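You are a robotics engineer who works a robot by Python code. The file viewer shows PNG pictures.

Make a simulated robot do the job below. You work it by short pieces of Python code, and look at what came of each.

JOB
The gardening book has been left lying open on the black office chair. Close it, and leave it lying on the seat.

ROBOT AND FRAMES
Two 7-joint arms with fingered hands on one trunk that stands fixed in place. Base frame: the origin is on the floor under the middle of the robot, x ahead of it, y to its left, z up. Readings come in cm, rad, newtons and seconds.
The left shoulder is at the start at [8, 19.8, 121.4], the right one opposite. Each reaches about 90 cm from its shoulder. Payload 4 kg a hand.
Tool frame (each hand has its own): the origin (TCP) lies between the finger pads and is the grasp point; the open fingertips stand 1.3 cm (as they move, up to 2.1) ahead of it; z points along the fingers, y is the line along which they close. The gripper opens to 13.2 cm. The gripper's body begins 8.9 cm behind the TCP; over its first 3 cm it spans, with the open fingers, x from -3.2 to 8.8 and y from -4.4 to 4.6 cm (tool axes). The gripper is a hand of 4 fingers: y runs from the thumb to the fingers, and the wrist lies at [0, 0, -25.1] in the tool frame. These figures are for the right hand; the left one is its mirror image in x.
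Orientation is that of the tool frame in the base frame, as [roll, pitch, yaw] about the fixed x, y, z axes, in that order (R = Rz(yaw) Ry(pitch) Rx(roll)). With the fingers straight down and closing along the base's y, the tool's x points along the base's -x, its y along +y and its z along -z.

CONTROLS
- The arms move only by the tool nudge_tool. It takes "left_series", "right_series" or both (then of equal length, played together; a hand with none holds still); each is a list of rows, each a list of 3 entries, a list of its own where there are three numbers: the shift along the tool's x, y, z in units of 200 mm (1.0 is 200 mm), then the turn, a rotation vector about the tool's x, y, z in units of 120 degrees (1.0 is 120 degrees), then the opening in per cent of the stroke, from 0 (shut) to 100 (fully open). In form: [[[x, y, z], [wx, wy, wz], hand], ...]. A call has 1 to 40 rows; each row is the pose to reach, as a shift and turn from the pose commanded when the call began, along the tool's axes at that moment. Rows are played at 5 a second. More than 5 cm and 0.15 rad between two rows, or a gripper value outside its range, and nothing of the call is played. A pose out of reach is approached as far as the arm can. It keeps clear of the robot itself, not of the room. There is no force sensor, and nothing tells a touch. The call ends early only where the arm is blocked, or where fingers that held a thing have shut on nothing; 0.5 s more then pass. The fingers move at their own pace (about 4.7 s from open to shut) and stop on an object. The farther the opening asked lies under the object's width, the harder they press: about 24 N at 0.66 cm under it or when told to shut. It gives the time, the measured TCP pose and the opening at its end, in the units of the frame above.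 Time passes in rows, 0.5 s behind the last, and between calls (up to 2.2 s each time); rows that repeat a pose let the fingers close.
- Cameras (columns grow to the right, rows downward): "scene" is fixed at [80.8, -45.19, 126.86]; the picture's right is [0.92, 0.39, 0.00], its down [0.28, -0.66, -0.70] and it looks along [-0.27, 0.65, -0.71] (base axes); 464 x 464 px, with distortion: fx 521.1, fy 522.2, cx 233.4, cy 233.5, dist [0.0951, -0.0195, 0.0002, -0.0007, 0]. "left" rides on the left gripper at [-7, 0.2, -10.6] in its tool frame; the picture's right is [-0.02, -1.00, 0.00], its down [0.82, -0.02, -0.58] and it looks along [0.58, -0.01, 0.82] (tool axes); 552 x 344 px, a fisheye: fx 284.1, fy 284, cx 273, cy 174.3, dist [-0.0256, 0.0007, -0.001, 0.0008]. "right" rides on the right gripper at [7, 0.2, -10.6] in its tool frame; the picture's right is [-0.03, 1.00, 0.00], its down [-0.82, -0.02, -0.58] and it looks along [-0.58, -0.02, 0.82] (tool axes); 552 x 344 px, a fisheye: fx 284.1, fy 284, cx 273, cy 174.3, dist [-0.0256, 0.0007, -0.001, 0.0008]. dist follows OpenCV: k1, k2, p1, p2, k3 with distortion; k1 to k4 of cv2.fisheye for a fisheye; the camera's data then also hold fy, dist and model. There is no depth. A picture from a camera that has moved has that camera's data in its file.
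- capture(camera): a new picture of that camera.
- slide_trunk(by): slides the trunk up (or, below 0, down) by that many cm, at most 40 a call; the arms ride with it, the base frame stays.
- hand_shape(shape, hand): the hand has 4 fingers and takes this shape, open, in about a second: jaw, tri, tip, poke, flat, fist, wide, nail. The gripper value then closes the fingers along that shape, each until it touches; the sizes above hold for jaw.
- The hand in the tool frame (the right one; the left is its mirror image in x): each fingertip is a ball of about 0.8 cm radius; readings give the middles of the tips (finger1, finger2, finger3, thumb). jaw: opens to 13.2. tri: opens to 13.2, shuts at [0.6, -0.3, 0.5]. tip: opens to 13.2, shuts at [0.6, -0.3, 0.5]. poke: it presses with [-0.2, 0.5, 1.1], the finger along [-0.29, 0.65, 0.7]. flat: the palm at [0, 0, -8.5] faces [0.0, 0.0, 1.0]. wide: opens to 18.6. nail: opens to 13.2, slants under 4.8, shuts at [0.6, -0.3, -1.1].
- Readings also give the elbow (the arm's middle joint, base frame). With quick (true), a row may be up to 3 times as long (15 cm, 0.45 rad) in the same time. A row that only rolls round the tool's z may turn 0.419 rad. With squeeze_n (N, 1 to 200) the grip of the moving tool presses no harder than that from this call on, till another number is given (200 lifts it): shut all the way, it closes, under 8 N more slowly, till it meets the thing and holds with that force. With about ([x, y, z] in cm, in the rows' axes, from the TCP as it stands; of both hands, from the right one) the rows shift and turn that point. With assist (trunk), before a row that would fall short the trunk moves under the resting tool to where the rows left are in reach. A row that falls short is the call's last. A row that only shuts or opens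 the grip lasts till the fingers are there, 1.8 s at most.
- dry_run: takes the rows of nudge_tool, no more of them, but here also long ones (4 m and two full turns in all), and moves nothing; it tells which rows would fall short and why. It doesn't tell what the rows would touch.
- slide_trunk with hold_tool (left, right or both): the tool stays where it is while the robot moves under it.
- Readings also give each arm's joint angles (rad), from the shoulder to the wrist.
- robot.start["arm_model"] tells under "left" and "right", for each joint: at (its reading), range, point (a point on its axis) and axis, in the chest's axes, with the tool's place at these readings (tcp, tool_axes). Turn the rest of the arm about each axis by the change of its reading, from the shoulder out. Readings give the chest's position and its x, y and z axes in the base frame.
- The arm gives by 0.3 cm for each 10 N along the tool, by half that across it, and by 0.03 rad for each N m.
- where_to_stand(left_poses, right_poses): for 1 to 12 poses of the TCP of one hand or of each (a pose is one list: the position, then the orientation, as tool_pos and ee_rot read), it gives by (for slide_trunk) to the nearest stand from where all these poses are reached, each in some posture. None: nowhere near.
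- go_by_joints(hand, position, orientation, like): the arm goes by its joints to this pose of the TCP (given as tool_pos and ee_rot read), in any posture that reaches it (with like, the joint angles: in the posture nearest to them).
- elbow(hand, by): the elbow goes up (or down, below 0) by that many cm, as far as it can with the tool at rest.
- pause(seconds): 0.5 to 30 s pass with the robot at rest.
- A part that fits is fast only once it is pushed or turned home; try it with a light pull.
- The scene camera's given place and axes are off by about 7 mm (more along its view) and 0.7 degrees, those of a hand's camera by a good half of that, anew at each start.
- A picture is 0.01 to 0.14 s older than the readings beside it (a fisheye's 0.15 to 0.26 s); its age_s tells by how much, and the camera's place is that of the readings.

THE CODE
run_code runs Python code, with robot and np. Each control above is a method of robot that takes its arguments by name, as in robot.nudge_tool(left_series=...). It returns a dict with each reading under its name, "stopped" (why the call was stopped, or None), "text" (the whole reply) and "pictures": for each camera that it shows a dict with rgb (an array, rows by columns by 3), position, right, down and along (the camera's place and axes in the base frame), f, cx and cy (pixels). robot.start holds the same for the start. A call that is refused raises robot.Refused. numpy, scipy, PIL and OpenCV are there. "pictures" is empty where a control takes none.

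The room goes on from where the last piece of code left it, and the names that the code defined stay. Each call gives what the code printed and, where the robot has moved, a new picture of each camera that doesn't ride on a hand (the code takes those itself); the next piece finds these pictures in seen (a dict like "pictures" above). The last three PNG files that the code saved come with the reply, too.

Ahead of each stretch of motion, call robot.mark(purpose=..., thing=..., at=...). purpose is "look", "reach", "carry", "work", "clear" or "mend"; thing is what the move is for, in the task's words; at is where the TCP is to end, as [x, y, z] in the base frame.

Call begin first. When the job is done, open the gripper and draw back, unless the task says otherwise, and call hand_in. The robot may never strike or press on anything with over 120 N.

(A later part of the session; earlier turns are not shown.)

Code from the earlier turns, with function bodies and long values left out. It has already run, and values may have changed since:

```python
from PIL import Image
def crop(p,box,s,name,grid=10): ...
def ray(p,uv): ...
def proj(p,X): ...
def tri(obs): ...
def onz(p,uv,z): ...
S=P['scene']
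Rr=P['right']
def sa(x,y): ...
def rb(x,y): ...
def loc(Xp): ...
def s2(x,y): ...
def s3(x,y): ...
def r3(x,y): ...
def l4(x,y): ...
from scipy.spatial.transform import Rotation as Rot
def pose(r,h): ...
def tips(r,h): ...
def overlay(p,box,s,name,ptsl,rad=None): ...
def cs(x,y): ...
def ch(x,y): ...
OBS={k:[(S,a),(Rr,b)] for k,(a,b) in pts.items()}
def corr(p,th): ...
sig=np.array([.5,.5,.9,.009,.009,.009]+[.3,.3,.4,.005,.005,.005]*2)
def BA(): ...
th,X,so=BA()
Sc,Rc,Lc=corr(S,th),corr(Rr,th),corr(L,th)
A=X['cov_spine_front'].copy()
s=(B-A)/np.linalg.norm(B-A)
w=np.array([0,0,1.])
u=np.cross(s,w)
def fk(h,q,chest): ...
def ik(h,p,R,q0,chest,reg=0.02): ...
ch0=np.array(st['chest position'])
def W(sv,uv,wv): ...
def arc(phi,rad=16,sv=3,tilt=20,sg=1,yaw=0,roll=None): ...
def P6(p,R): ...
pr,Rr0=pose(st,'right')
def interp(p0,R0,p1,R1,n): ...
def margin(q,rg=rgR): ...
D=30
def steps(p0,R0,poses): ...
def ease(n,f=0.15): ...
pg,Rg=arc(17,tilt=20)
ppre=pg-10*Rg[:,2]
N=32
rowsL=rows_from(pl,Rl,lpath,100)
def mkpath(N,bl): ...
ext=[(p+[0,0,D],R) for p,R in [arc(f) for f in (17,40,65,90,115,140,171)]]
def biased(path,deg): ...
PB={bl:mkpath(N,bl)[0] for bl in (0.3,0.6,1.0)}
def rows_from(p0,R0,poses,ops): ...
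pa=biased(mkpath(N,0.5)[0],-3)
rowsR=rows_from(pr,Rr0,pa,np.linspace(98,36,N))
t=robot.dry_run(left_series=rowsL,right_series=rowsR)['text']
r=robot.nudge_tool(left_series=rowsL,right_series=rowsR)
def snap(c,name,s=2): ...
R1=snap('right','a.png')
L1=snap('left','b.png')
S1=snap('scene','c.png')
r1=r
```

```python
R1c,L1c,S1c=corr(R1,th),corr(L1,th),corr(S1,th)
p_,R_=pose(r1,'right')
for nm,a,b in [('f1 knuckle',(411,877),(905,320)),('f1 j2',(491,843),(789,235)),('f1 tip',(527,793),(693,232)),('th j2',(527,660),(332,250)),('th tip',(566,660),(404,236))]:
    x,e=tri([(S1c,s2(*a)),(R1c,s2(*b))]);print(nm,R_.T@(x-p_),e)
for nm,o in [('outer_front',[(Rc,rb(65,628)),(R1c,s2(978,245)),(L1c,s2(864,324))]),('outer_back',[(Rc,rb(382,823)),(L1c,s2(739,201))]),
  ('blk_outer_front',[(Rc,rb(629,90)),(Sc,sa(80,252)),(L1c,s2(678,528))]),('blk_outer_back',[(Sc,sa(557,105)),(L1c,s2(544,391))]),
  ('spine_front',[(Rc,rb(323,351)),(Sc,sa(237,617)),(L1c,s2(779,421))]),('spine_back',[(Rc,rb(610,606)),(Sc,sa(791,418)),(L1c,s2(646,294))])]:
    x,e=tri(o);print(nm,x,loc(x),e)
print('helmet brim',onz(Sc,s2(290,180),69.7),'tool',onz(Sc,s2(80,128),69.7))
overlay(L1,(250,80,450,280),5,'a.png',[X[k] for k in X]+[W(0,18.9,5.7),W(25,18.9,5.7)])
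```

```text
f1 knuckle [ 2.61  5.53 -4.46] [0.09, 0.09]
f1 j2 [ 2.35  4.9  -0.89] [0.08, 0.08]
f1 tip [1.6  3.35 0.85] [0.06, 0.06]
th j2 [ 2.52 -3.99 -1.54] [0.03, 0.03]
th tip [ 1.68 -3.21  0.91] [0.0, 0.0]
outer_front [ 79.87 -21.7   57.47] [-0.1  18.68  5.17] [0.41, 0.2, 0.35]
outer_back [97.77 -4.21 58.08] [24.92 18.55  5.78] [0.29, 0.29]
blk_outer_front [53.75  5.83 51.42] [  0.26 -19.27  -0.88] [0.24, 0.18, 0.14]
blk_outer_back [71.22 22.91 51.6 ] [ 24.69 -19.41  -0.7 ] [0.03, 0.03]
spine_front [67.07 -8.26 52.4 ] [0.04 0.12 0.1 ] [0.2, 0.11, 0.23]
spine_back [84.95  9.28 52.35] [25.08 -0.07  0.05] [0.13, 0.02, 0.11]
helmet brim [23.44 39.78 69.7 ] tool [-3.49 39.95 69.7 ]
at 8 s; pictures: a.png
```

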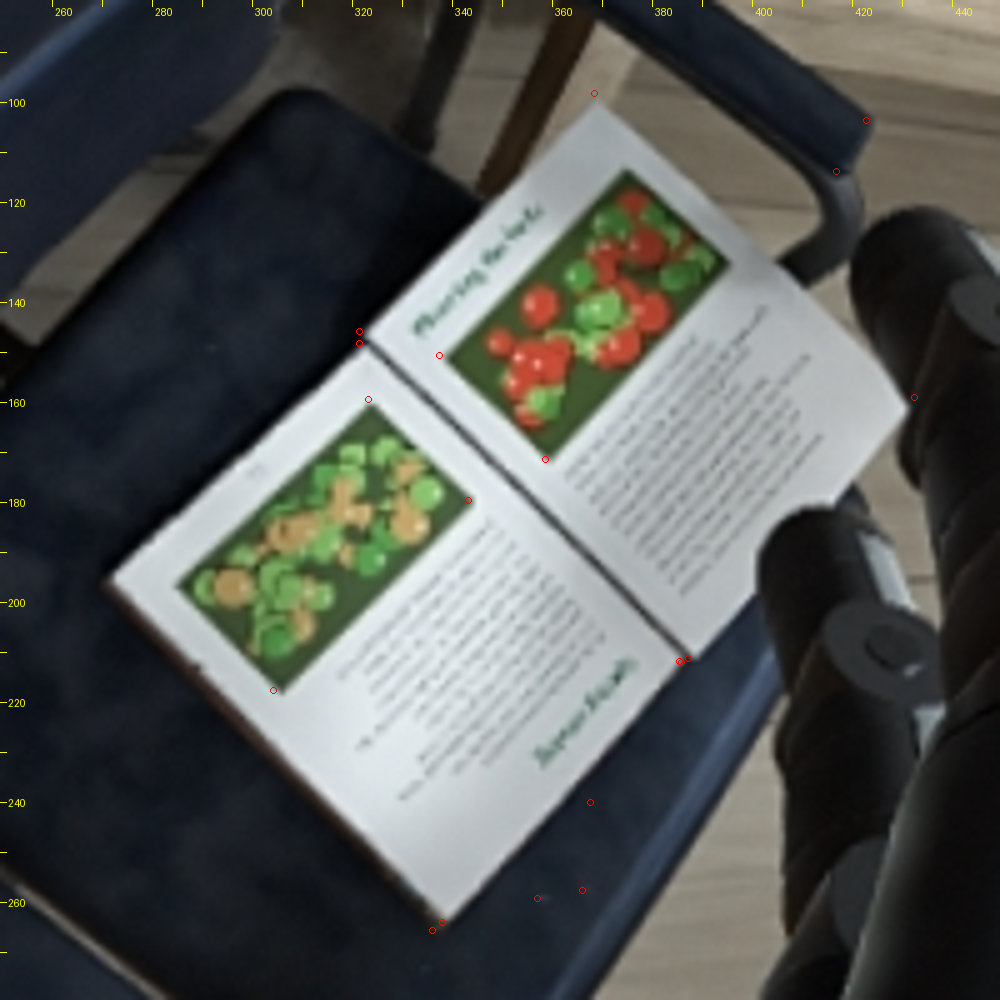

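```python
robot.mark(purpose='reach',thing="the gardening book's open cover",at=[float(v) for v in ppre])
r=robot.slide_trunk(by=-30);print(r['text']);r2=r
R2=snap('right','a.png');L2=snap('left','b.png');S2=snap('scene','c.png')
```

```text
time_s: 11.9
left_tool_pos: [56.8, 23.03, 79.1]
left_ee_rot: [-3.139, 0.956, -3.137]
left_opening: 13.19
left_shape: jaw
left_fingertips: [[-1.76, 7.44, 0.51], [1.88, 7.34, 0.53], [1.76, -7.35, 0.55], [-1.8, -7.37, 0.57]]
left_joint angles: [0.115, -0.386, 1.354, 1.637, 0.77, -2.025, 2.19]
left_elbow: [17.31, 20.69, 69.35]
right_tool_pos: [72.8, -23.64, 60.57]
right_ee_rot: [-1.935, -0.279, -0.696]
right_opening: 4.78
right_shape: jaw
right_fingertips: [[1.78, 3.19, 0.51], [-1.79, 3.21, 0.53], [-1.79, -3.18, 0.54], [1.76, -3.16, 0.5]]
right_joint angles: [0.401, 0.276, 0.824, 0.543, 1.588, -1.45, 1.901]
right_elbow: [27.47, -27.85, 70.57]
trunk travel left (down, up): [-32.3, 51.7]
chest position: [0.13, -0.03, 91.36]
chest axes: [[1.0, 0.0, -0.0023], [0.0, 1.0, 0.0004], [0.0023, -0.0004, 1.0]]
at 12 s; pictures: scene, a.png, b.png, c.png
```

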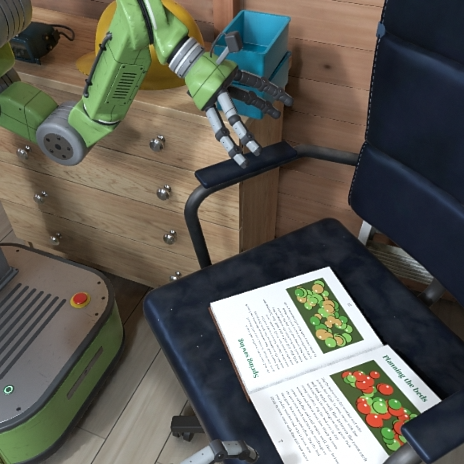

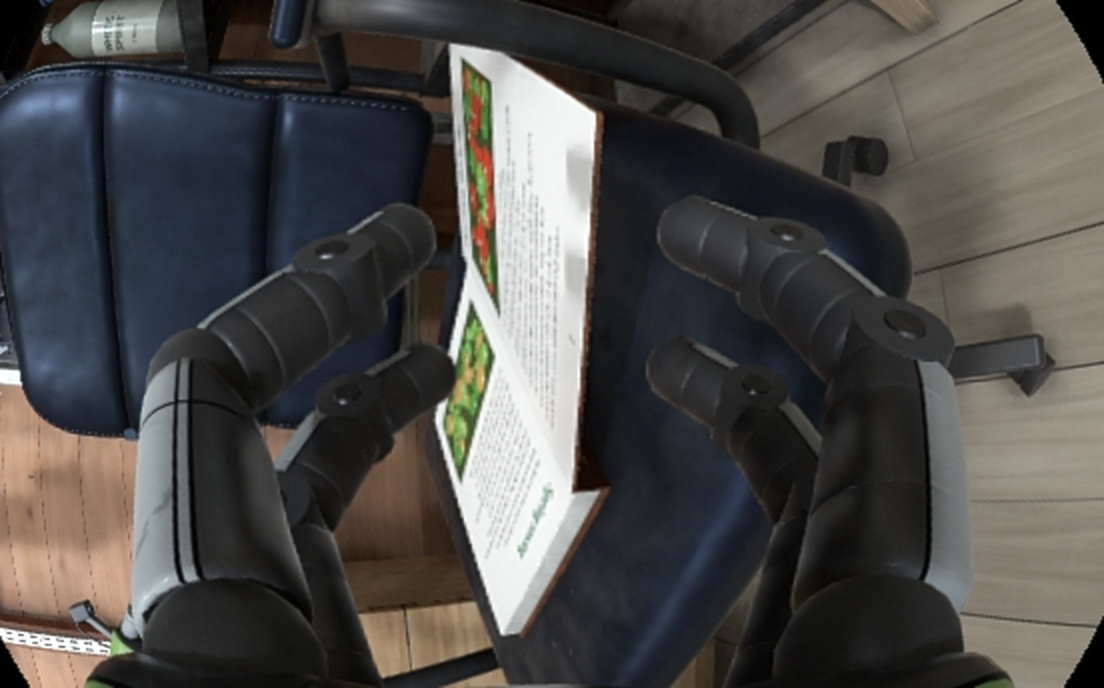

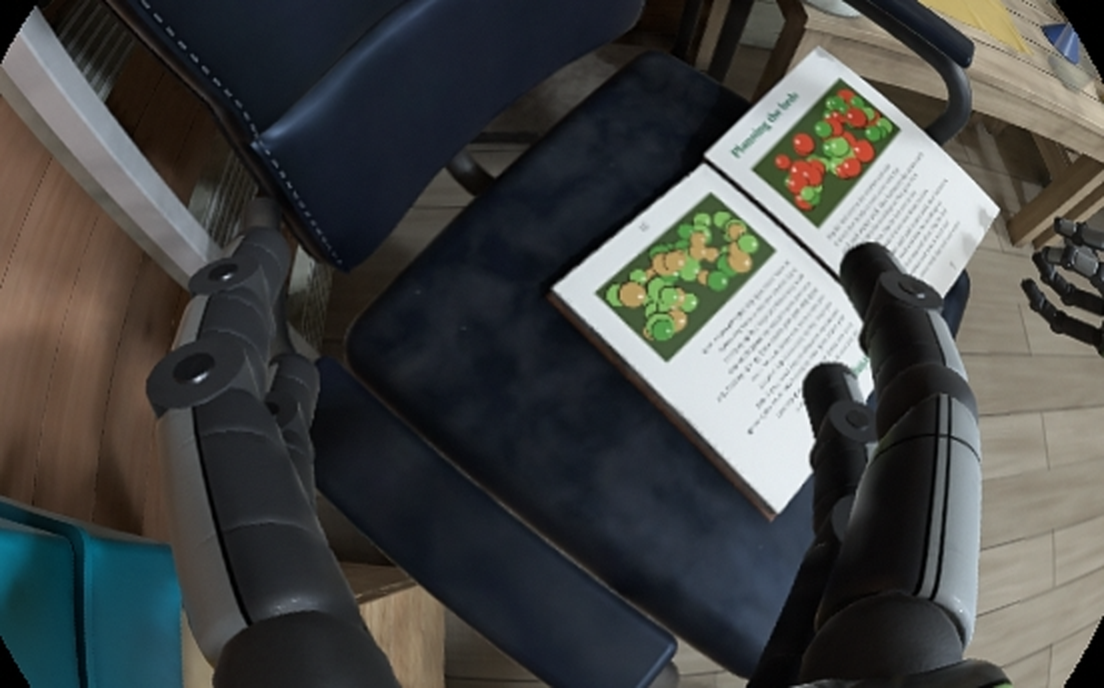

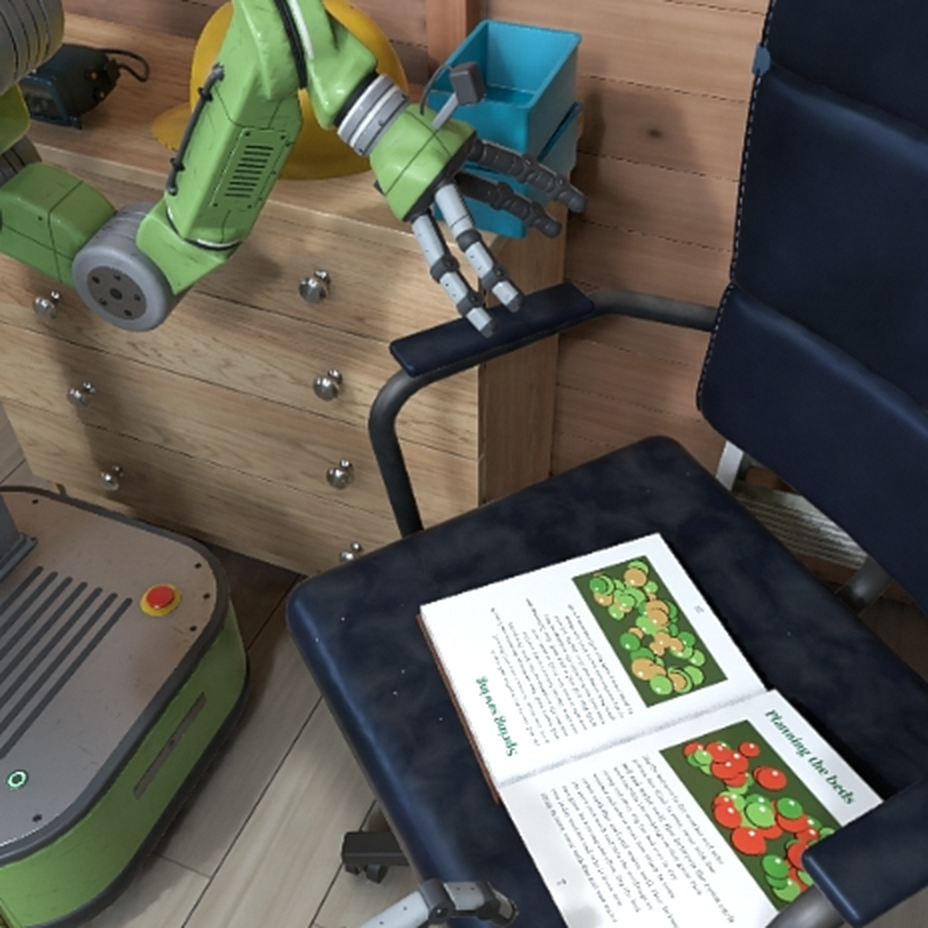

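```python
def l5(x,y): return (250+x/5-.5,80+y/5-.5)
OBS['outer_front']=[(Rr,rb(65,628)),(R1,s2(978,245)),(L1,l5(910,408)),(R2,s2(596,112)),(L2,s2(999,211))]
OBS['outer_back']=[(Rr,rb(382,823)),(L1,l5(598,101)),(R2,s2(449,43)),(L2,s2(818,46))]
OBS['blk_outer_front']+=[(L1,l5(443,920)),(R2,s2(501,634)),(L2,s2(778,513))]
OBS['blk_outer_back']=[(S,sa(557,105)),(L1,l5(110,579)),(L2,s2(552,288))]
OBS['cov_spine_front']+=[(L1,l5(697,655)),(R2,s2(573,487))]
OBS['cov_spine_back']+=[(L1,l5(364,333)),(L2,s2(705,154)),(R2,s2(466,260))]
OBS['pic2_a']+=[(L1,l5(548,463)),(L2,s2(818,229))]
OBS['pic2_b']+=[(L1,l5(445,358)),(L2,s2(751,168))]
OBS['pic2_c']=[(Rr,rb(271,718)),(L1,l5(733,263)),(L2,s2(902,118))]
OBS['pic2_d']=[(Rr,rb(362,775)),(L1,l5(627,168)),(L2,s2(840,76))]
OBS['pic1_a']+=[(L1,l5(281,694)),(L2,s2(667,362))]
OBS['pic1_b']+=[(L1,l5(472,503)),(L2,s2(777,250))]
OBS['pic1_c']+=[(L1,l5(371,402)),(L2,s2(711,191))]
OBS['base_spine_front']+=[(R2,s2(609,489))]
th,X,so=BA();print(th/sig,np.sqrt(np.mean(so.fun**2)))
for k in X:
    if len(OBS[k])>2 or 'speck' in k:print(k,X[k],loc(X[k]),tri([(corr(p,th),uv) for p,uv in OBS[k]])[1])
R2c=corr(R2,th)
for uv in [(596,112),(603,113),(588,280),(594,280),(579,400),(573,487),(579,487)]:
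    o,d=ray(R2c,s2(*uv));Xp=o+d*((A-o)@s)/(d@s);l=loc(Xp);print(uv,l,np.degrees(np.arctan2(l[2],l[1])))
crop(R2,(200,170,340,330),6,'a.png')
```

```text
[-0.62 -0.68 -0.85  0.75 -0.76  0.32  0.05  1.09  0.43  0.15 -0.01 -0.21
 -2.29 -0.47  0.02 -0.75  1.46  0.11] 0.9529489791151529
blk_outer_front [53.65  5.74 51.85] [  0.12 -19.27  -0.45] [0.08, 0.34, 0.15, 0.19, 0.11]
pic1_a [65.22 13.97 51.97] [ 14.16 -17.15  -0.33] [0.05, 0.05, 0.1, 0.04]
pic1_b [75.37  3.45 52.07] [14.14 -2.53 -0.23] [0.03, 0.02, 0.1, 0.08]
pic1_c [80.86  8.75 52.13] [21.77 -2.53 -0.17] [0.03, 0.04, 0.06, 0.03]
cov_spine_back [84.59  9.   52.51] [24.63 -0.11  0.21] [0.07, 0.06, 0.13, 0.19, 0.39]
cov_spine_front [66.89 -8.33 52.38] [-0.14  0.04  0.08] [0.18, 0.17, 0.17, 0.16]
pic2_a [77.33 -0.65 53.11] [12.71  1.78  0.81] [0.02, 0.07, 0.08, 0.05]
pic2_b [83.11  4.85 53.19] [20.68  1.85  0.89] [0.02, 0.02, 0.05, 0.05]
speck1 [54.63 -0.05 50.04] [ -3.2  -14.43  -2.26] [0.06, 0.03, 0.08]
speck2 [54.9  -2.42 50.21] [ -4.65 -12.54  -2.09] [0.03, 0.03]
speck3 [59.56 -3.11 50.09] [-1.78 -8.81 -2.21] [0.0, 0.0]
base_spine_front [66.79 -8.59 50.36] [-0.39  0.16 -1.94] [0.07, 0.14, 0.2]
far arm inner front [47.67 17.84 68.07] [  4.24 -32.13  15.77] [0.14, 0.09, 0.16]
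far arm outer front [44.5  20.41 68.26] [  3.74 -36.18  15.96] [0.03, 0.02, 0.02]
speckA [47.    2.89 50.12] [ -6.64 -21.85  -2.18] [0.03, 0.01, 0.02]
outer_front [ 79.7  -21.86  57.83] [-0.34 18.68  5.53] [0.2, 0.09, 0.29, 0.09, 0.09]
outer_back [97.21 -4.29 57.95] [24.47 18.21  5.65] [0.56, 0.33, 0.91, 0.15]
blk_outer_back [71.01 22.53 51.91] [ 24.27 -19.28  -0.39] [0.06, 0.1, 0.05]
pic2_c [ 87.63 -11.26  57.8 ] [12.74 16.56  5.5 ] [0.46, 0.25, 0.69]
pic2_d [93.43 -5.82 57.51] [20.69 16.69  5.21] [0.06, 0.09, 0.11]
(596, 112) [-0.   18.62  5.37] 16.074116263929763
(603, 113) [-0.   18.64  5.12] 15.34977543352903
(588, 280) [ 0.   12.43  3.54] 15.894760056855311
(594, 280) [ 0.   12.45  3.29] 14.804369054015638
(579, 400) [-0.    6.36  1.84] 16.14861497415971
(573, 487) [ 0.    0.   -0.01] -86.10614955944352
(579, 487) [ 0.   -0.06 -0.39] -98.60501240416168
at 12 s; pictures: a.png
```

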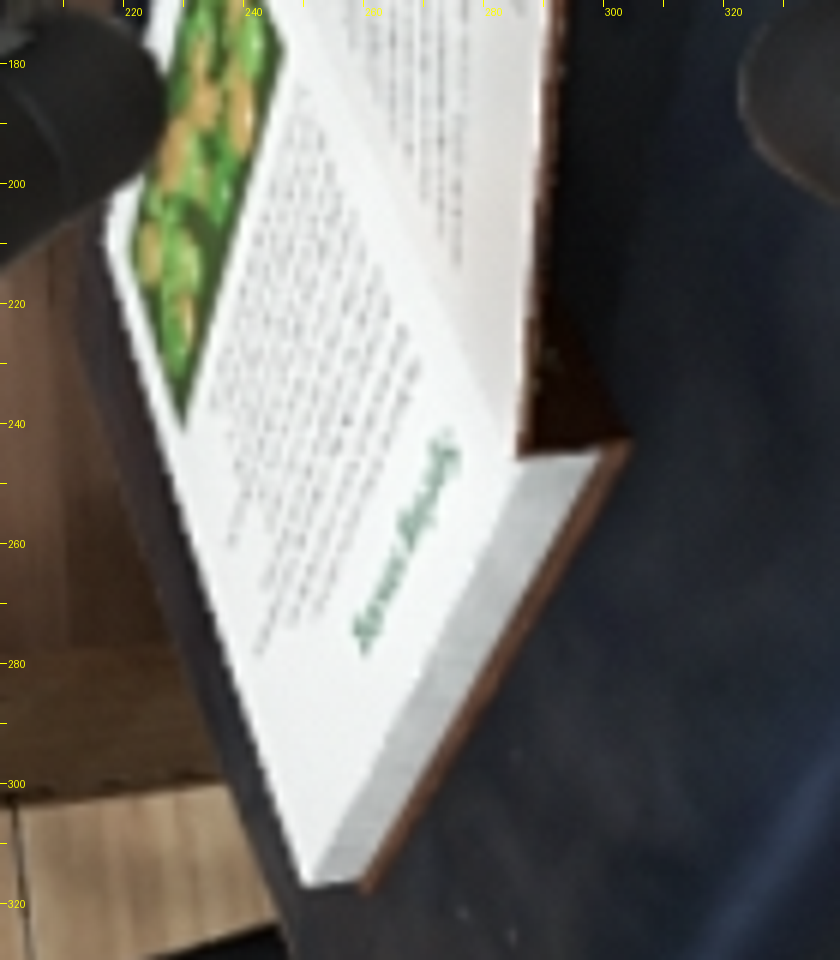

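```python
for nm,o in [('pad back inner',[(Rr,r3(410,930)),(L1,s2(712,147)),(R1,s2(634,108))]),('pad front inner',[(S,sa(848,750)),(L1,l5(835,178)),(R1,s2(783,146))]),('tube bend',[(L2,s2(960,95)),(L1,l5(842,205)),(Rr,r3(166,810))])]:
    x,e=tri([(corr(p,th),uv) for p,uv in o]);l=loc(x);print(nm,l,np.hypot(l[1],l[2]),e)
pc,Rc_=ppre.copy(),Rg.copy()   # commanded pose
pm,Rm=pose(r2,'right');print(pm-pc,Rot.from_matrix(Rm.T@Rc_).as_rotvec())
pc=pm.copy()
def smooth(p0,R0,p1,R1,n,f=0.25):
    rv=Rot.from_matrix(R0.T@R1).as_rotvec()
    return [(p0+(p1-p0)*t,R0@Rot.from_rotvec(rv*t).as_matrix()) for t in ease(n,f)]
g0=arc(16.0,rad=16,sv=2.2,tilt=20)
inp=smooth(pc,Rc_,*g0,8)
inop=[36,36,33,29,24,19,14,10]
for (p,R),o in zip(inp,inop):
    g=o*.132/2+.8;n_=-np.sin(np.radians(15.7))*u+np.cos(np.radians(15.7))*w
    a=p+R@[0,g,.5];b=p+R@[0,-g,.5];print(o,'lower s,n',np.round([(a-A)@s,(a-A)@n_+.8],2),'upper',np.round([(b-A)@s,(b-A)@n_-.8],2))
fold=[arc(16+154*t,rad=16,sv=2.2-.4*t**3,tilt=20+8*t**2,roll=16+154*t+5*t**4) for t in ease(30,0.18)]
print(loc(fold[-1][0]),steps(*g0,fold))
print(robot.dry_run(right_series=rows_from(pc,Rc_,inp+fold,10))['text'])
q=np.array(r2['right_joint angles'])
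for p,R in (inp+fold)[1::4]:
    q,e=ik('right',p,R,q,ch0-[0,0,D]);J=fk('right',q,ch0-[0,0,D])[2];print(q,round(e,2),J[3],J[5])
```

```text
pad back inner [29.87 14.23 15.91] 21.348988998867107 [0.15, 0.2, 0.06]
pad front inner [11.56 17.59 15.25] 23.279199671652748 [0.31, 0.03, 0.3]
tube bend [10.13 20.9  10.62] 23.443990552200887 [0.35, 0.15, 0.38]
[-0.2   0.01  0.17] [-0.  0.  0.]
36 lower s,n [-6.74  1.34] upper [-4.66  5.74]
36 lower s,n [-5.65  0.87] upper [-3.57  5.26]
33 lower s,n [-4.13  0.42] upper [-2.18  4.45]
29 lower s,n [-2.59  0.04] upper [-0.81  3.57]
24 lower s,n [-1.02 -0.27] upper [0.54 2.63]
19 lower s,n [ 0.54 -0.59] upper [1.89 1.69]
14 lower s,n [ 1.74 -0.75] upper [2.87 0.9 ]
10 lower s,n [ 2.19 -0.66] upper [3.15 0.5 ]
[  1.8  -15.76   2.78] (np.float64(1.7456164803858387), 0.11940432653105021)
every row is in reach
right fingertips at the last pose, as now bent (base frame): [[57.8, 6.8, 57.7], [60.2, 4.2, 57.5], [57.7, 2.5, 51.9], [55.2, 5.2, 52.1]]
[ 0.38  0.32  0.77  0.51  1.57 -1.4   1.87] 0.0 [ 28.4  -27.86  70.97] [ 56.89 -39.08  68.53]
[ 0.28  0.55  0.53  0.4   1.56 -1.24  1.73] 0.0 [ 32.29 -26.82  72.3 ] [ 61.18 -35.14  65.96]
[ 0.26  0.6   0.47  0.39  1.56 -1.2   1.67] 0.0 [ 33.14 -26.42  72.73] [ 62.12 -34.02  65.93]
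[ 0.23  0.41  0.66  0.59  1.46 -1.27  1.6 ] 0.0 [ 30.61 -25.2   71.16] [ 60.49 -32.3   70.53]
[ 0.18  0.2   0.82  0.87  1.36 -1.36  1.44] 0.0 [ 27.25 -23.23  69.17] [ 56.9  -28.47  75.28]
[ 0.08  0.01  0.89  1.13  1.26 -1.4   1.21] 0.0 [ 23.59 -21.14  67.04] [ 52.35 -23.59  77.57]
[-0.03 -0.14  0.88  1.36  1.13 -1.38  0.89] 0.0 [ 19.57 -19.45  64.77] [ 47.73 -18.55  77.02]
[-0.15 -0.25  0.8   1.51  0.99 -1.29  0.47] 0.0 [ 15.63 -18.64  62.67] [ 43.91 -14.28  73.86]
[-0.24 -0.28  0.67  1.56  0.89 -1.17 -0.01] 0.0 [ 12.88 -18.63  61.08] [ 41.71 -11.61  69.02]
[-0.26 -0.28  0.62  1.55  0.86 -1.12 -0.22] 0.0 [ 12.27 -18.7   60.58] [ 41.35 -11.05  66.88]
at 12 s; pictures: scene
```

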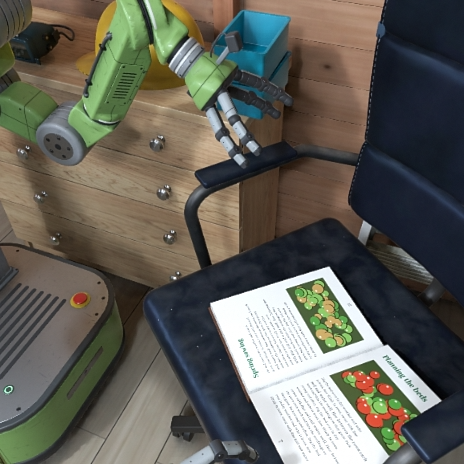

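```python
pc=(pm+ppre)/2
inp=[]
for t in ease(9,0.25):
    p=pc+(g0[0]-pc)*t;p[2]=pc[2]+(g0[0][2]-pc[2])*(1-(1-t)**2.3)
    inp.append((p,Rc_@Rot.from_rotvec(Rot.from_matrix(Rc_.T@g0[1]).as_rotvec()*t).as_matrix()))
inop=[36,36,36,33,29,25,20,15,10]
for (p,R),o in zip(inp,inop):
    g=o*.132/2+.8
    a=p+R@[0,g,.5];b=p+R@[0,-g,.5];print(o,'lower s,n',np.round([(a-A)@s,(a-A)@n_+.8],2),'upper',np.round([(b-A)@s,(b-A)@n_-.8],2))
robot.mark(purpose='reach',thing="the gardening book's open cover",at=[float(v) for v in g0[0]])
r=robot.nudge_tool(right_series=rows_from(pc,Rc_,inp,inop));print(r['text']);r3_=r
pc,Rc_=inp[-1]
print(loc(pose(r,'right')[0]),[loc(t) for t in tips(r,'right')])
R3=snap('right','a.png');L3=snap('left','b.png')
```

```text
36 lower s,n [-6.75  1.12] upper [-4.67  5.52]
36 lower s,n [-5.9   0.39] upper [-3.82  4.78]
36 lower s,n [-4.62 -0.54] upper [-2.54  3.86]
33 lower s,n [-3.28 -1.06] upper [-1.33  2.97]
29 lower s,n [-1.91 -1.32] upper [-0.13  2.21]
25 lower s,n [-0.55 -1.39] upper [1.06 1.64]
20 lower s,n [ 0.84 -1.24] upper [2.23 1.16]
15 lower s,n [ 1.8  -0.97] upper [2.97 0.81]
10 lower s,n [ 2.19 -0.66] upper [3.15 0.5 ]
time_s: 14.2
left_tool_pos: [56.92, 22.81, 79.07]
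left_ee_rot: [-3.139, 0.956, -3.137]
left_opening: 13.19
left_shape: jaw
left_fingertips: [[-1.76, 7.44, 0.51], [1.88, 7.34, 0.53], [1.76, -7.35, 0.55], [-1.8, -7.37, 0.57]]
left_joint angles: [0.115, -0.386, 1.354, 1.639, 0.77, -2.026, 2.19]
left_elbow: [17.42, 20.72, 69.28]
right_tool_pos: [79.22, -17.67, 56.93]
right_ee_rot: [-1.928, -0.266, -0.709]
right_opening: 1.32
right_shape: jaw
right_fingertips: [[1.78, 1.06, 0.36], [-1.87, 1.02, 0.43], [-1.84, -0.98, 0.42], [1.79, -1.19, 0.36]]
right_joint angles: [0.258, 0.595, 0.487, 0.37, 1.567, -1.194, 1.688]
right_elbow: [33.16, -26.64, 72.8]
right joints allow a turn about the tool's z of: [1.396, -4.712]
trunk travel left (down, up): [-32.3, 51.7]
chest position: [0.16, -0.02, 91.36]
chest axes: [[1.0, 0.0, -0.0027], [0.0, 1.0, 0.0003], [0.0027, -0.0003, 1.0]]
[ 2.23 15.33  4.63] [array([ 2.39, 17.33,  4.02]), array([ 2.14, 13.82,  3.07]), array([ 2.78, 13.29,  4.89]), array([ 3.12, 16.72,  6.05])]
at 14 s; pictures: scene, a.png, b.png
```

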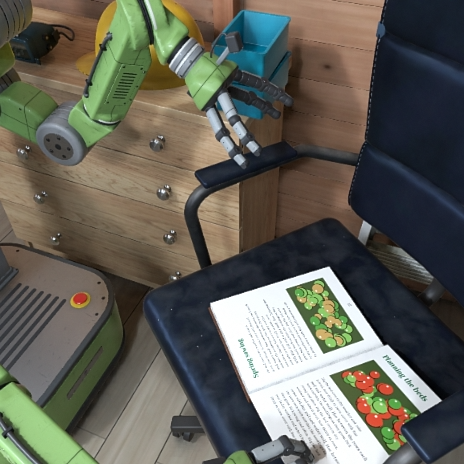

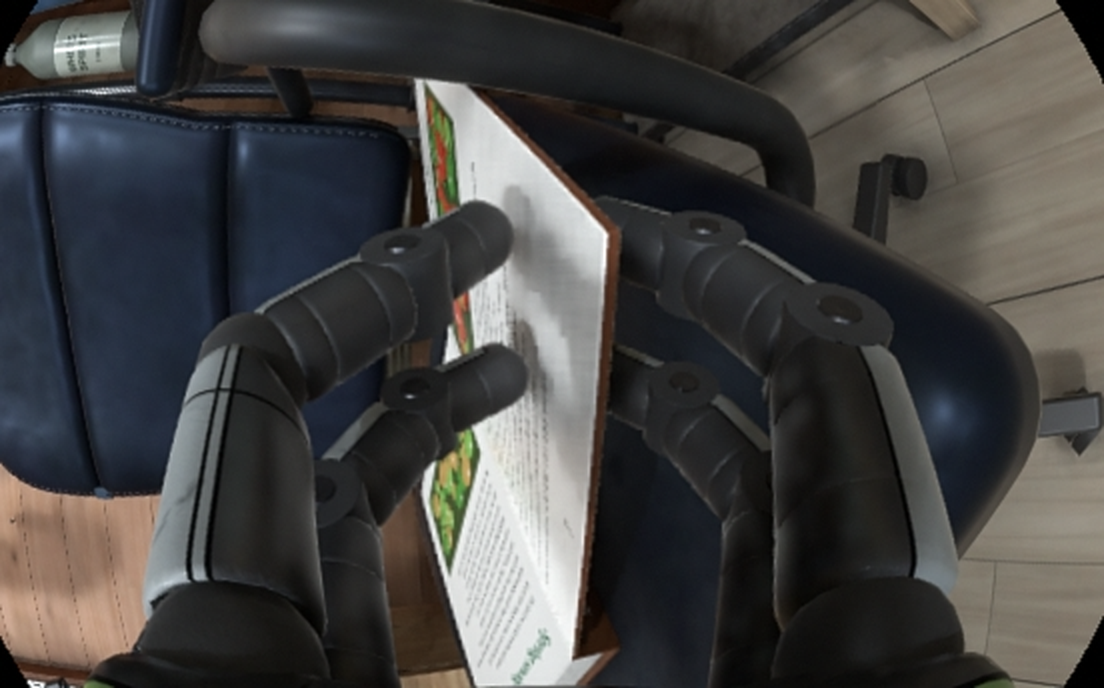

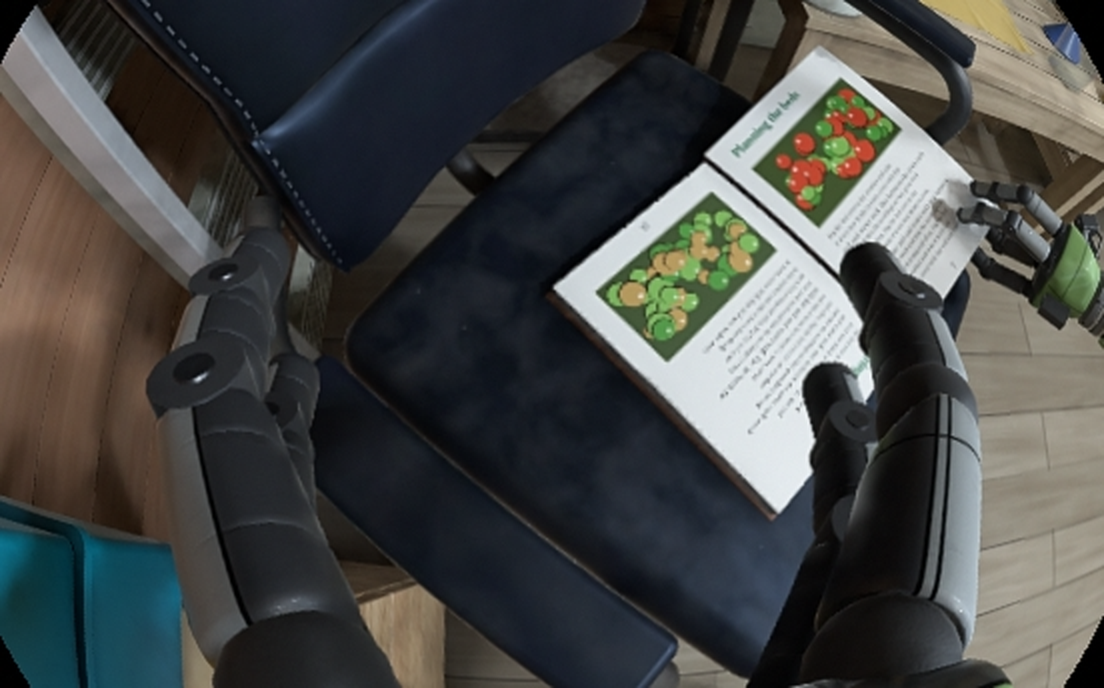

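```python
d=robot.dry_run(right_series=[[[0,0,0],[0,0,0],10]]);print(d['text'])
R3c=corr(R3,th)
overlay(R3c,(160,70,400,250),5,'a.png',list(tips(r3_,'right')),0.8)
overlay(corr(R2,th),(160,70,400,250),5,'b.png',list(tips(r2,'right')),0.8)
for uv in [(607,233),(621,234),(600,400),(610,400),(573,657),(582,657)]:
    o,d=ray(R3c,s2(*uv));Xp=o+d*((A-o)@s)/(d@s);l=loc(Xp);print(uv,l,np.degrees(np.arctan2(l[2],l[1])))
x,e=tri([(R3c,s2(607,233)),(R2c,s2(596,112))]);print(loc(x),e)
```

```text
every row is in reach
right fingertips at the last pose, as now bent (base frame): [[80.7, -19.1, 56.2], [78.1, -16.8, 55.3], [78.2, -16.0, 57.1], [80.8, -18.1, 58.2]]
(607, 233) [ 0.   18.34  5.02] 15.302673164601309
(621, 234) [-0.   18.35  4.75] 14.517955085431218
(600, 400) [-0.   14.62  3.86] 14.793482237381413
(610, 400) [-0.   14.6   3.61] 13.90218708113454
(573, 657) [-0.   -1.03 -0.54] -152.46983097052492
(582, 657) [-0.   -1.35 -1.09] -141.13472622767262
[-1.27 18.88  5.92] [0.1, 0.1]
at 14 s; pictures: scene, a.png, b.png
```

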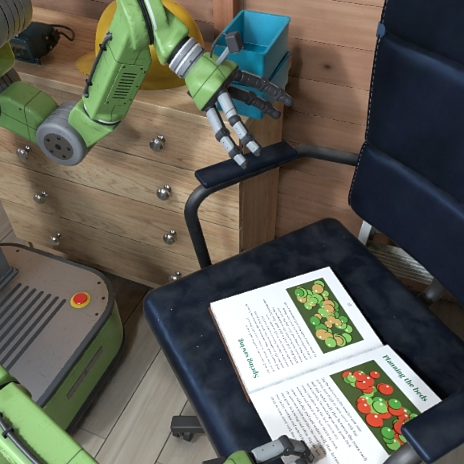

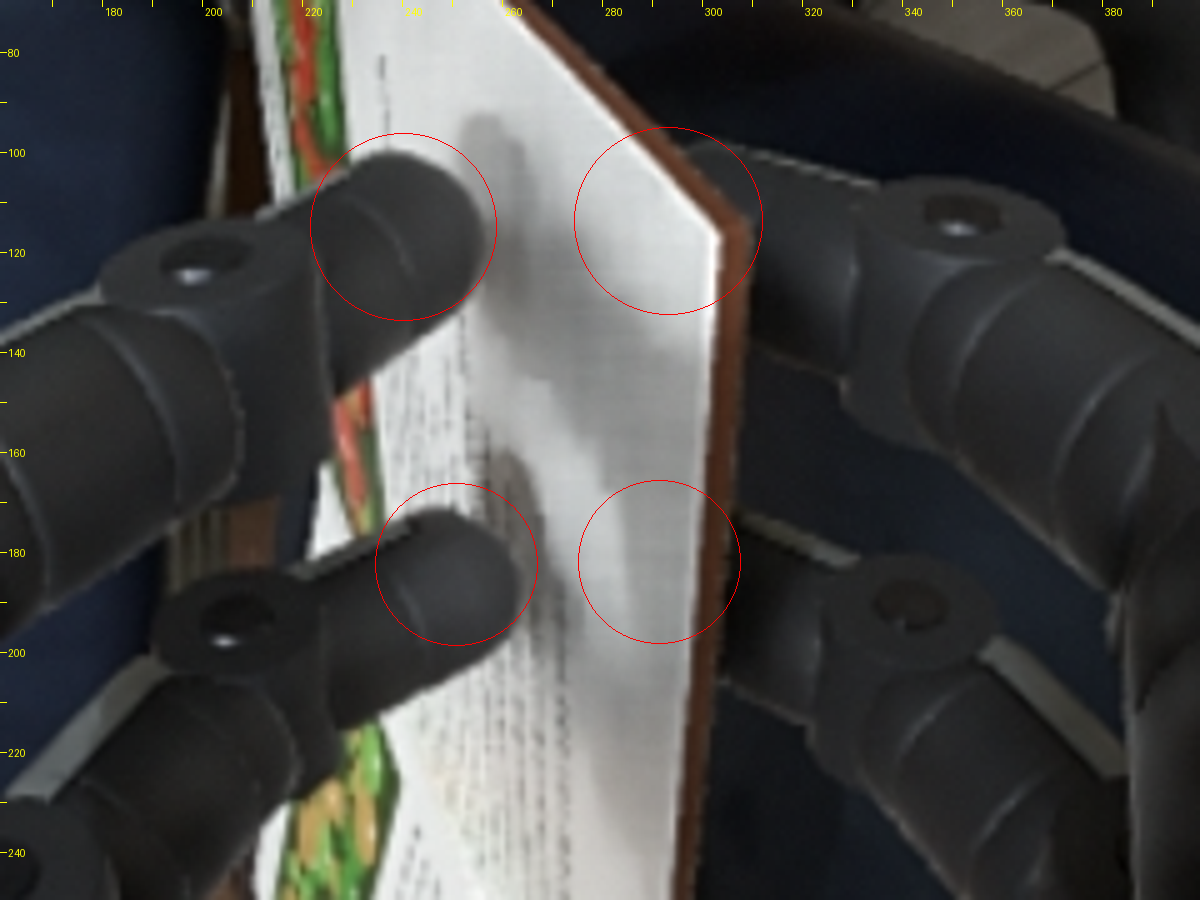

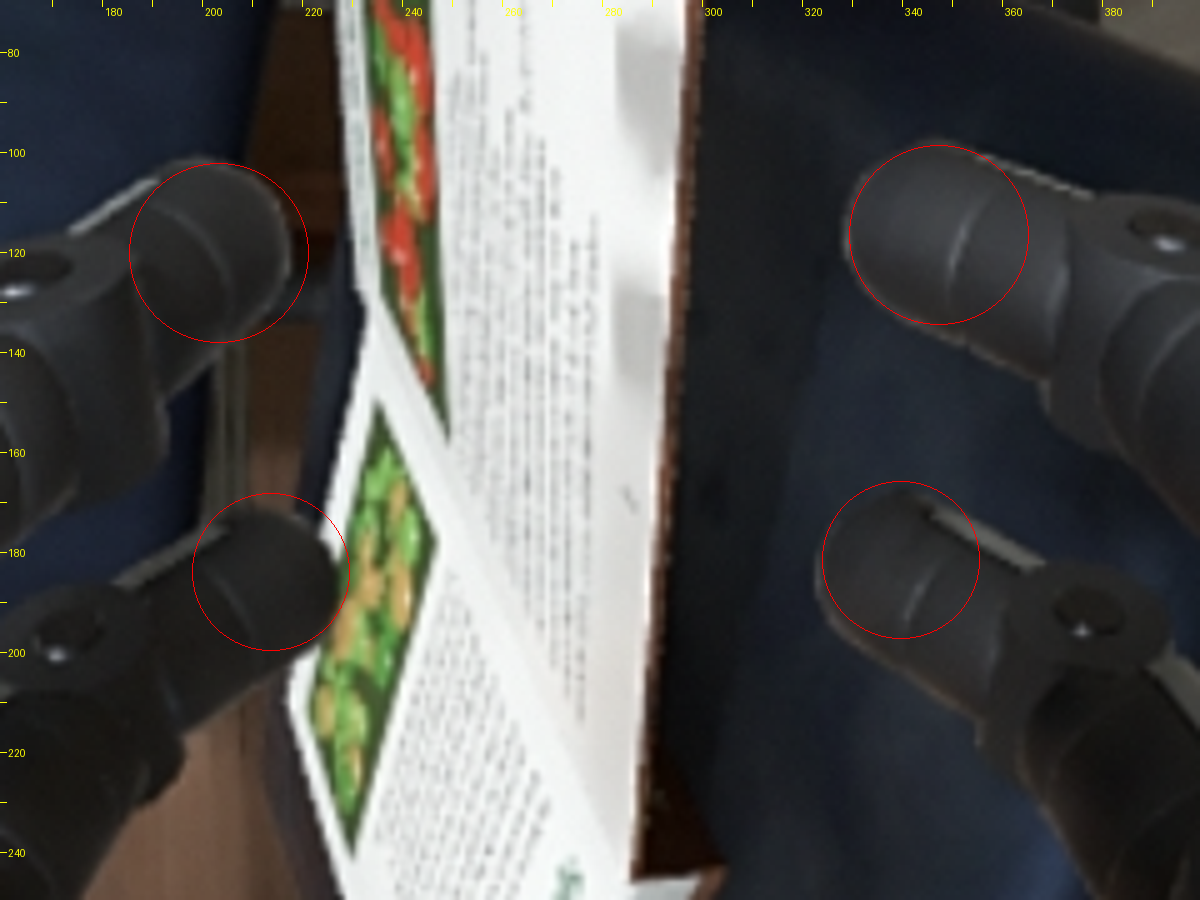

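```python
fold=[arc(16+154*t,rad=16,sv=2.2-.7*t**3,tilt=20+8*t**2,roll=16+154*t+4*t**4) for t in ease(30,0.18)]
robot.mark(purpose='work',thing="the gardening book's cover, folded shut",at=[float(v) for v in fold[-1][0]])
r=robot.nudge_tool(right_series=rows_from(pc,Rc_,fold,[10]*3+[13.5]*27));print(r['text']);r4=r
pc,Rc_=fold[-1]
print(loc(pose(r,'right')[0]),[loc(t) for t in tips(r,'right')])
R4=snap('right','a.png');L4=snap('left','b.png');S4=snap('scene','c.png')
```

```text
time_s: 20.8
left_tool_pos: [56.91, 22.86, 79.05]
left_ee_rot: [-3.137, 0.956, -3.137]
left_opening: 13.19
left_shape: jaw
left_fingertips: [[-1.76, 7.44, 0.51], [1.88, 7.34, 0.53], [1.76, -7.35, 0.55], [-1.8, -7.37, 0.57]]
left_joint angles: [0.115, -0.384, 1.353, 1.635, 0.77, -2.025, 2.19]
left_elbow: [17.42, 20.82, 69.37]
right_tool_pos: [56.93, 4.22, 55.05]
right_ee_rot: [2.059, -0.09, 2.289]
right_opening: 1.85
right_shape: jaw
right_fingertips: [[1.71, 1.72, 0.5], [-1.79, 1.71, 0.51], [-1.78, -1.7, 0.51], [1.83, -1.69, 0.5]]
right_joint angles: [-0.255, -0.34, 0.705, 1.513, 0.866, -1.094, -0.222]
right_elbow: [11.69, -18.74, 61.12]
right joints allow a turn about the tool's z of: [3.491, -2.793]
trunk travel left (down, up): [-32.3, 51.7]
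chest position: [0.2, 0.08, 91.37]
chest axes: [[1.0, 0.0, -0.0016], [0.0, 1.0, -0.0003], [0.0016, 0.0003, 1.0]]
[  1.42 -15.9    2.75] [array([  2.75, -17.43,   4.18]), array([  2.58, -13.95,   3.85]), array([  1.  , -14.31,   0.86]), array([  1.17, -17.9 ,   1.19])]
at 21 s; pictures: scene, a.png, b.png, c.png
```

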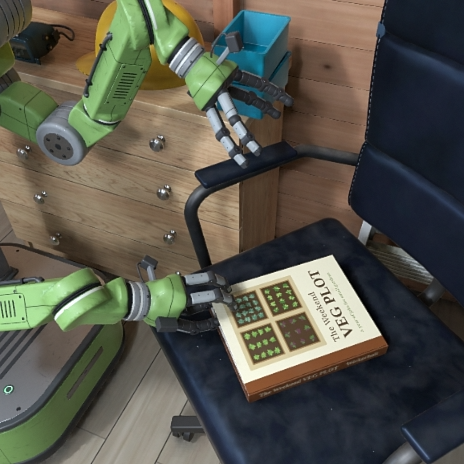

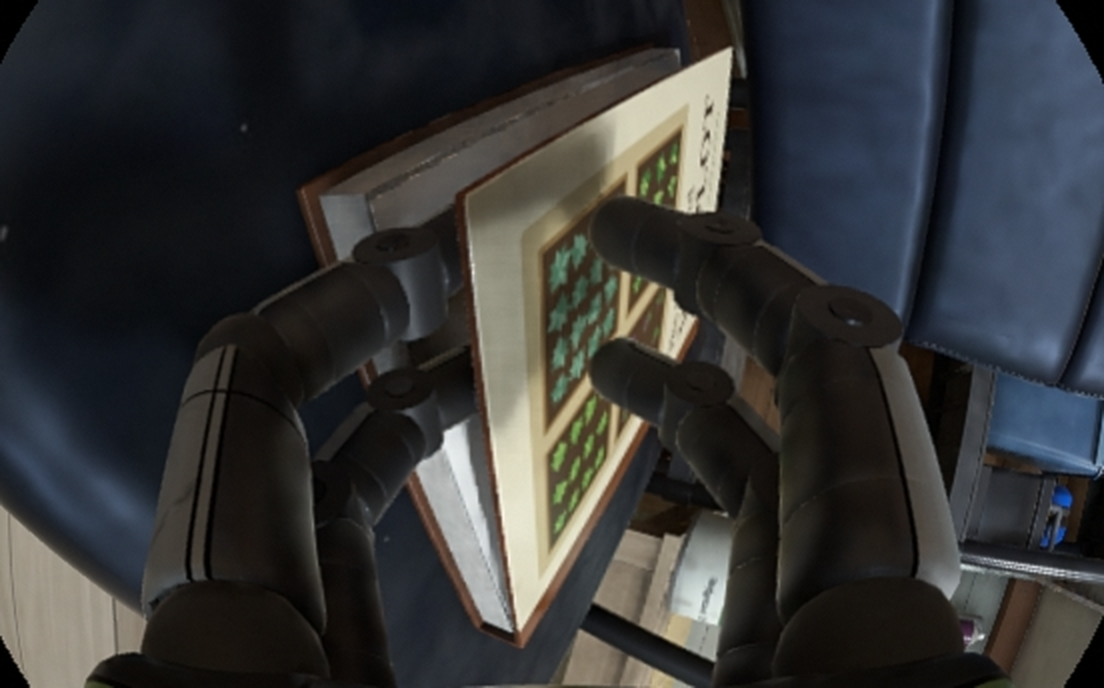

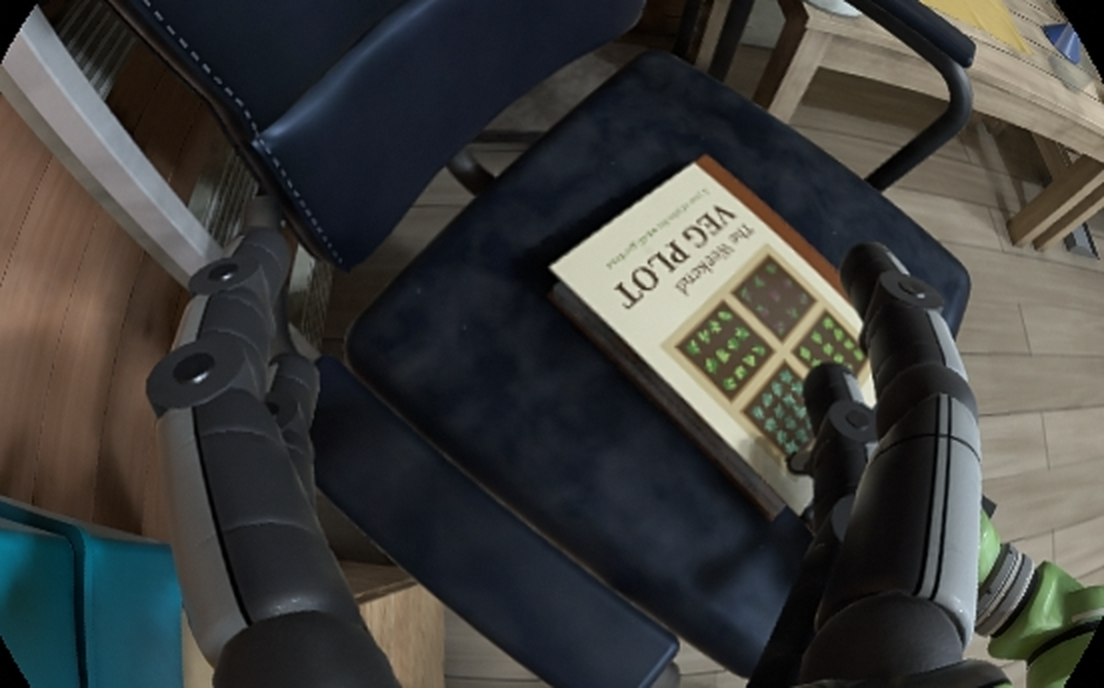

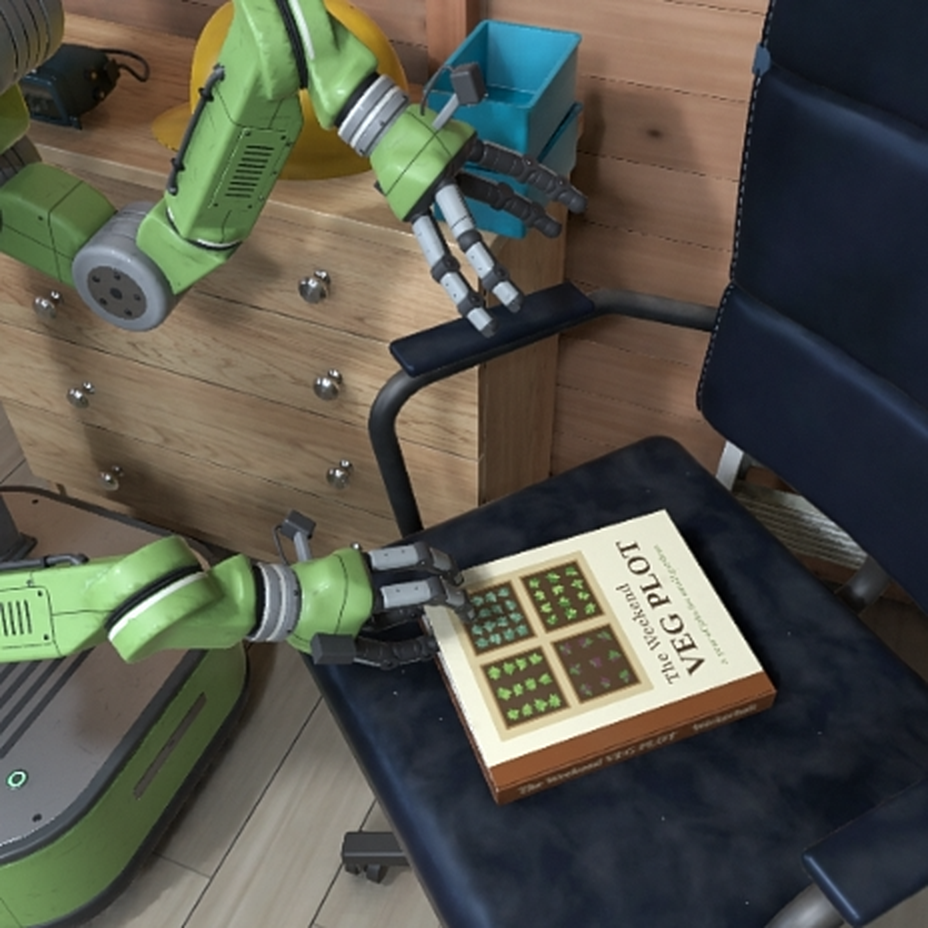

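```python
from scipy.interpolate import PchipInterpolator
kn=np.array([0,1,2,3,4,5,6,7,8,10,13,16,19,22,24])
ds=[0,-.25,-.65,-1.1,-1.5,-1.9,-2.4,-3.0,-3.7,-5.0,-6.5,-7.6,-8.4,-8.9,-9.0]
dw=[0,0,-.08,-.2,-.35,-.5,-.6,-.5,-.1,1.4,4.5,7.8,10.7,12.6,13.0]
k=np.arange(1,25);DS=PchipInterpolator(kn,ds)(k);DW=PchipInterpolator(kn,dw)(k)
out=[(pc+a*s+b*w,Rc_) for a,b in zip(DS,DW)]
ops=np.interp(k,[0,7,24],[13.5,13.5,100])
rows=rows_from(pc,Rc_,out,ops)
t=robot.dry_run(right_series=rows)['text'];print(t);assert t.startswith('every row')
robot.mark(purpose='clear',thing="the gardening book",at=[float(v) for v in out[-1][0]])
r=robot.nudge_tool(right_series=rows);print(r['text']);r5=r
pc,Rc_=out[-1]
R5=snap('right','a.png');L5=snap('left','b.png');S5=snap('scene','c.png')
```

```text
every row is in reach
right fingertips at the last pose, as now bent (base frame): [[50.4, 0.0, 69.5], [52.7, -2.7, 69.2], [51.4, -3.6, 66.2], [49.0, -0.9, 66.5]]
time_s: 26.5
left_tool_pos: [56.91, 22.85, 79.05]
left_ee_rot: [-3.137, 0.956, -3.137]
left_opening: 13.19
left_shape: jaw
left_fingertips: [[-1.76, 7.44, 0.51], [1.88, 7.34, 0.53], [1.76, -7.35, 0.55], [-1.8, -7.37, 0.57]]
left_joint angles: [0.115, -0.384, 1.351, 1.635, 0.768, -2.023, 2.19]
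left_elbow: [17.42, 20.82, 69.37]
right_tool_pos: [50.64, -2.07, 68.15]
right_ee_rot: [2.062, -0.09, 2.288]
right_opening: 13.14
right_shape: jaw
right_fingertips: [[1.83, 7.4, 0.45], [-1.83, 7.37, 0.56], [-1.83, -7.42, 0.48], [1.74, -7.41, 0.54]]
right_joint angles: [-0.086, -0.607, 1.023, 1.831, 1.077, -1.578, 0.038]
right_elbow: [8.46, -19.5, 63.7]
right joints allow a turn about the tool's z of: [3.142, -3.142]
trunk travel left (down, up): [-32.3, 51.7]
chest position: [0.17, 0.07, 91.37]
chest axes: [[1.0, 0.0, -0.0013], [0.0, 1.0, -0.0002], [0.0013, 0.0002, 1.0]]
at 27 s; pictures: scene, a.png, b.png, c.png
```

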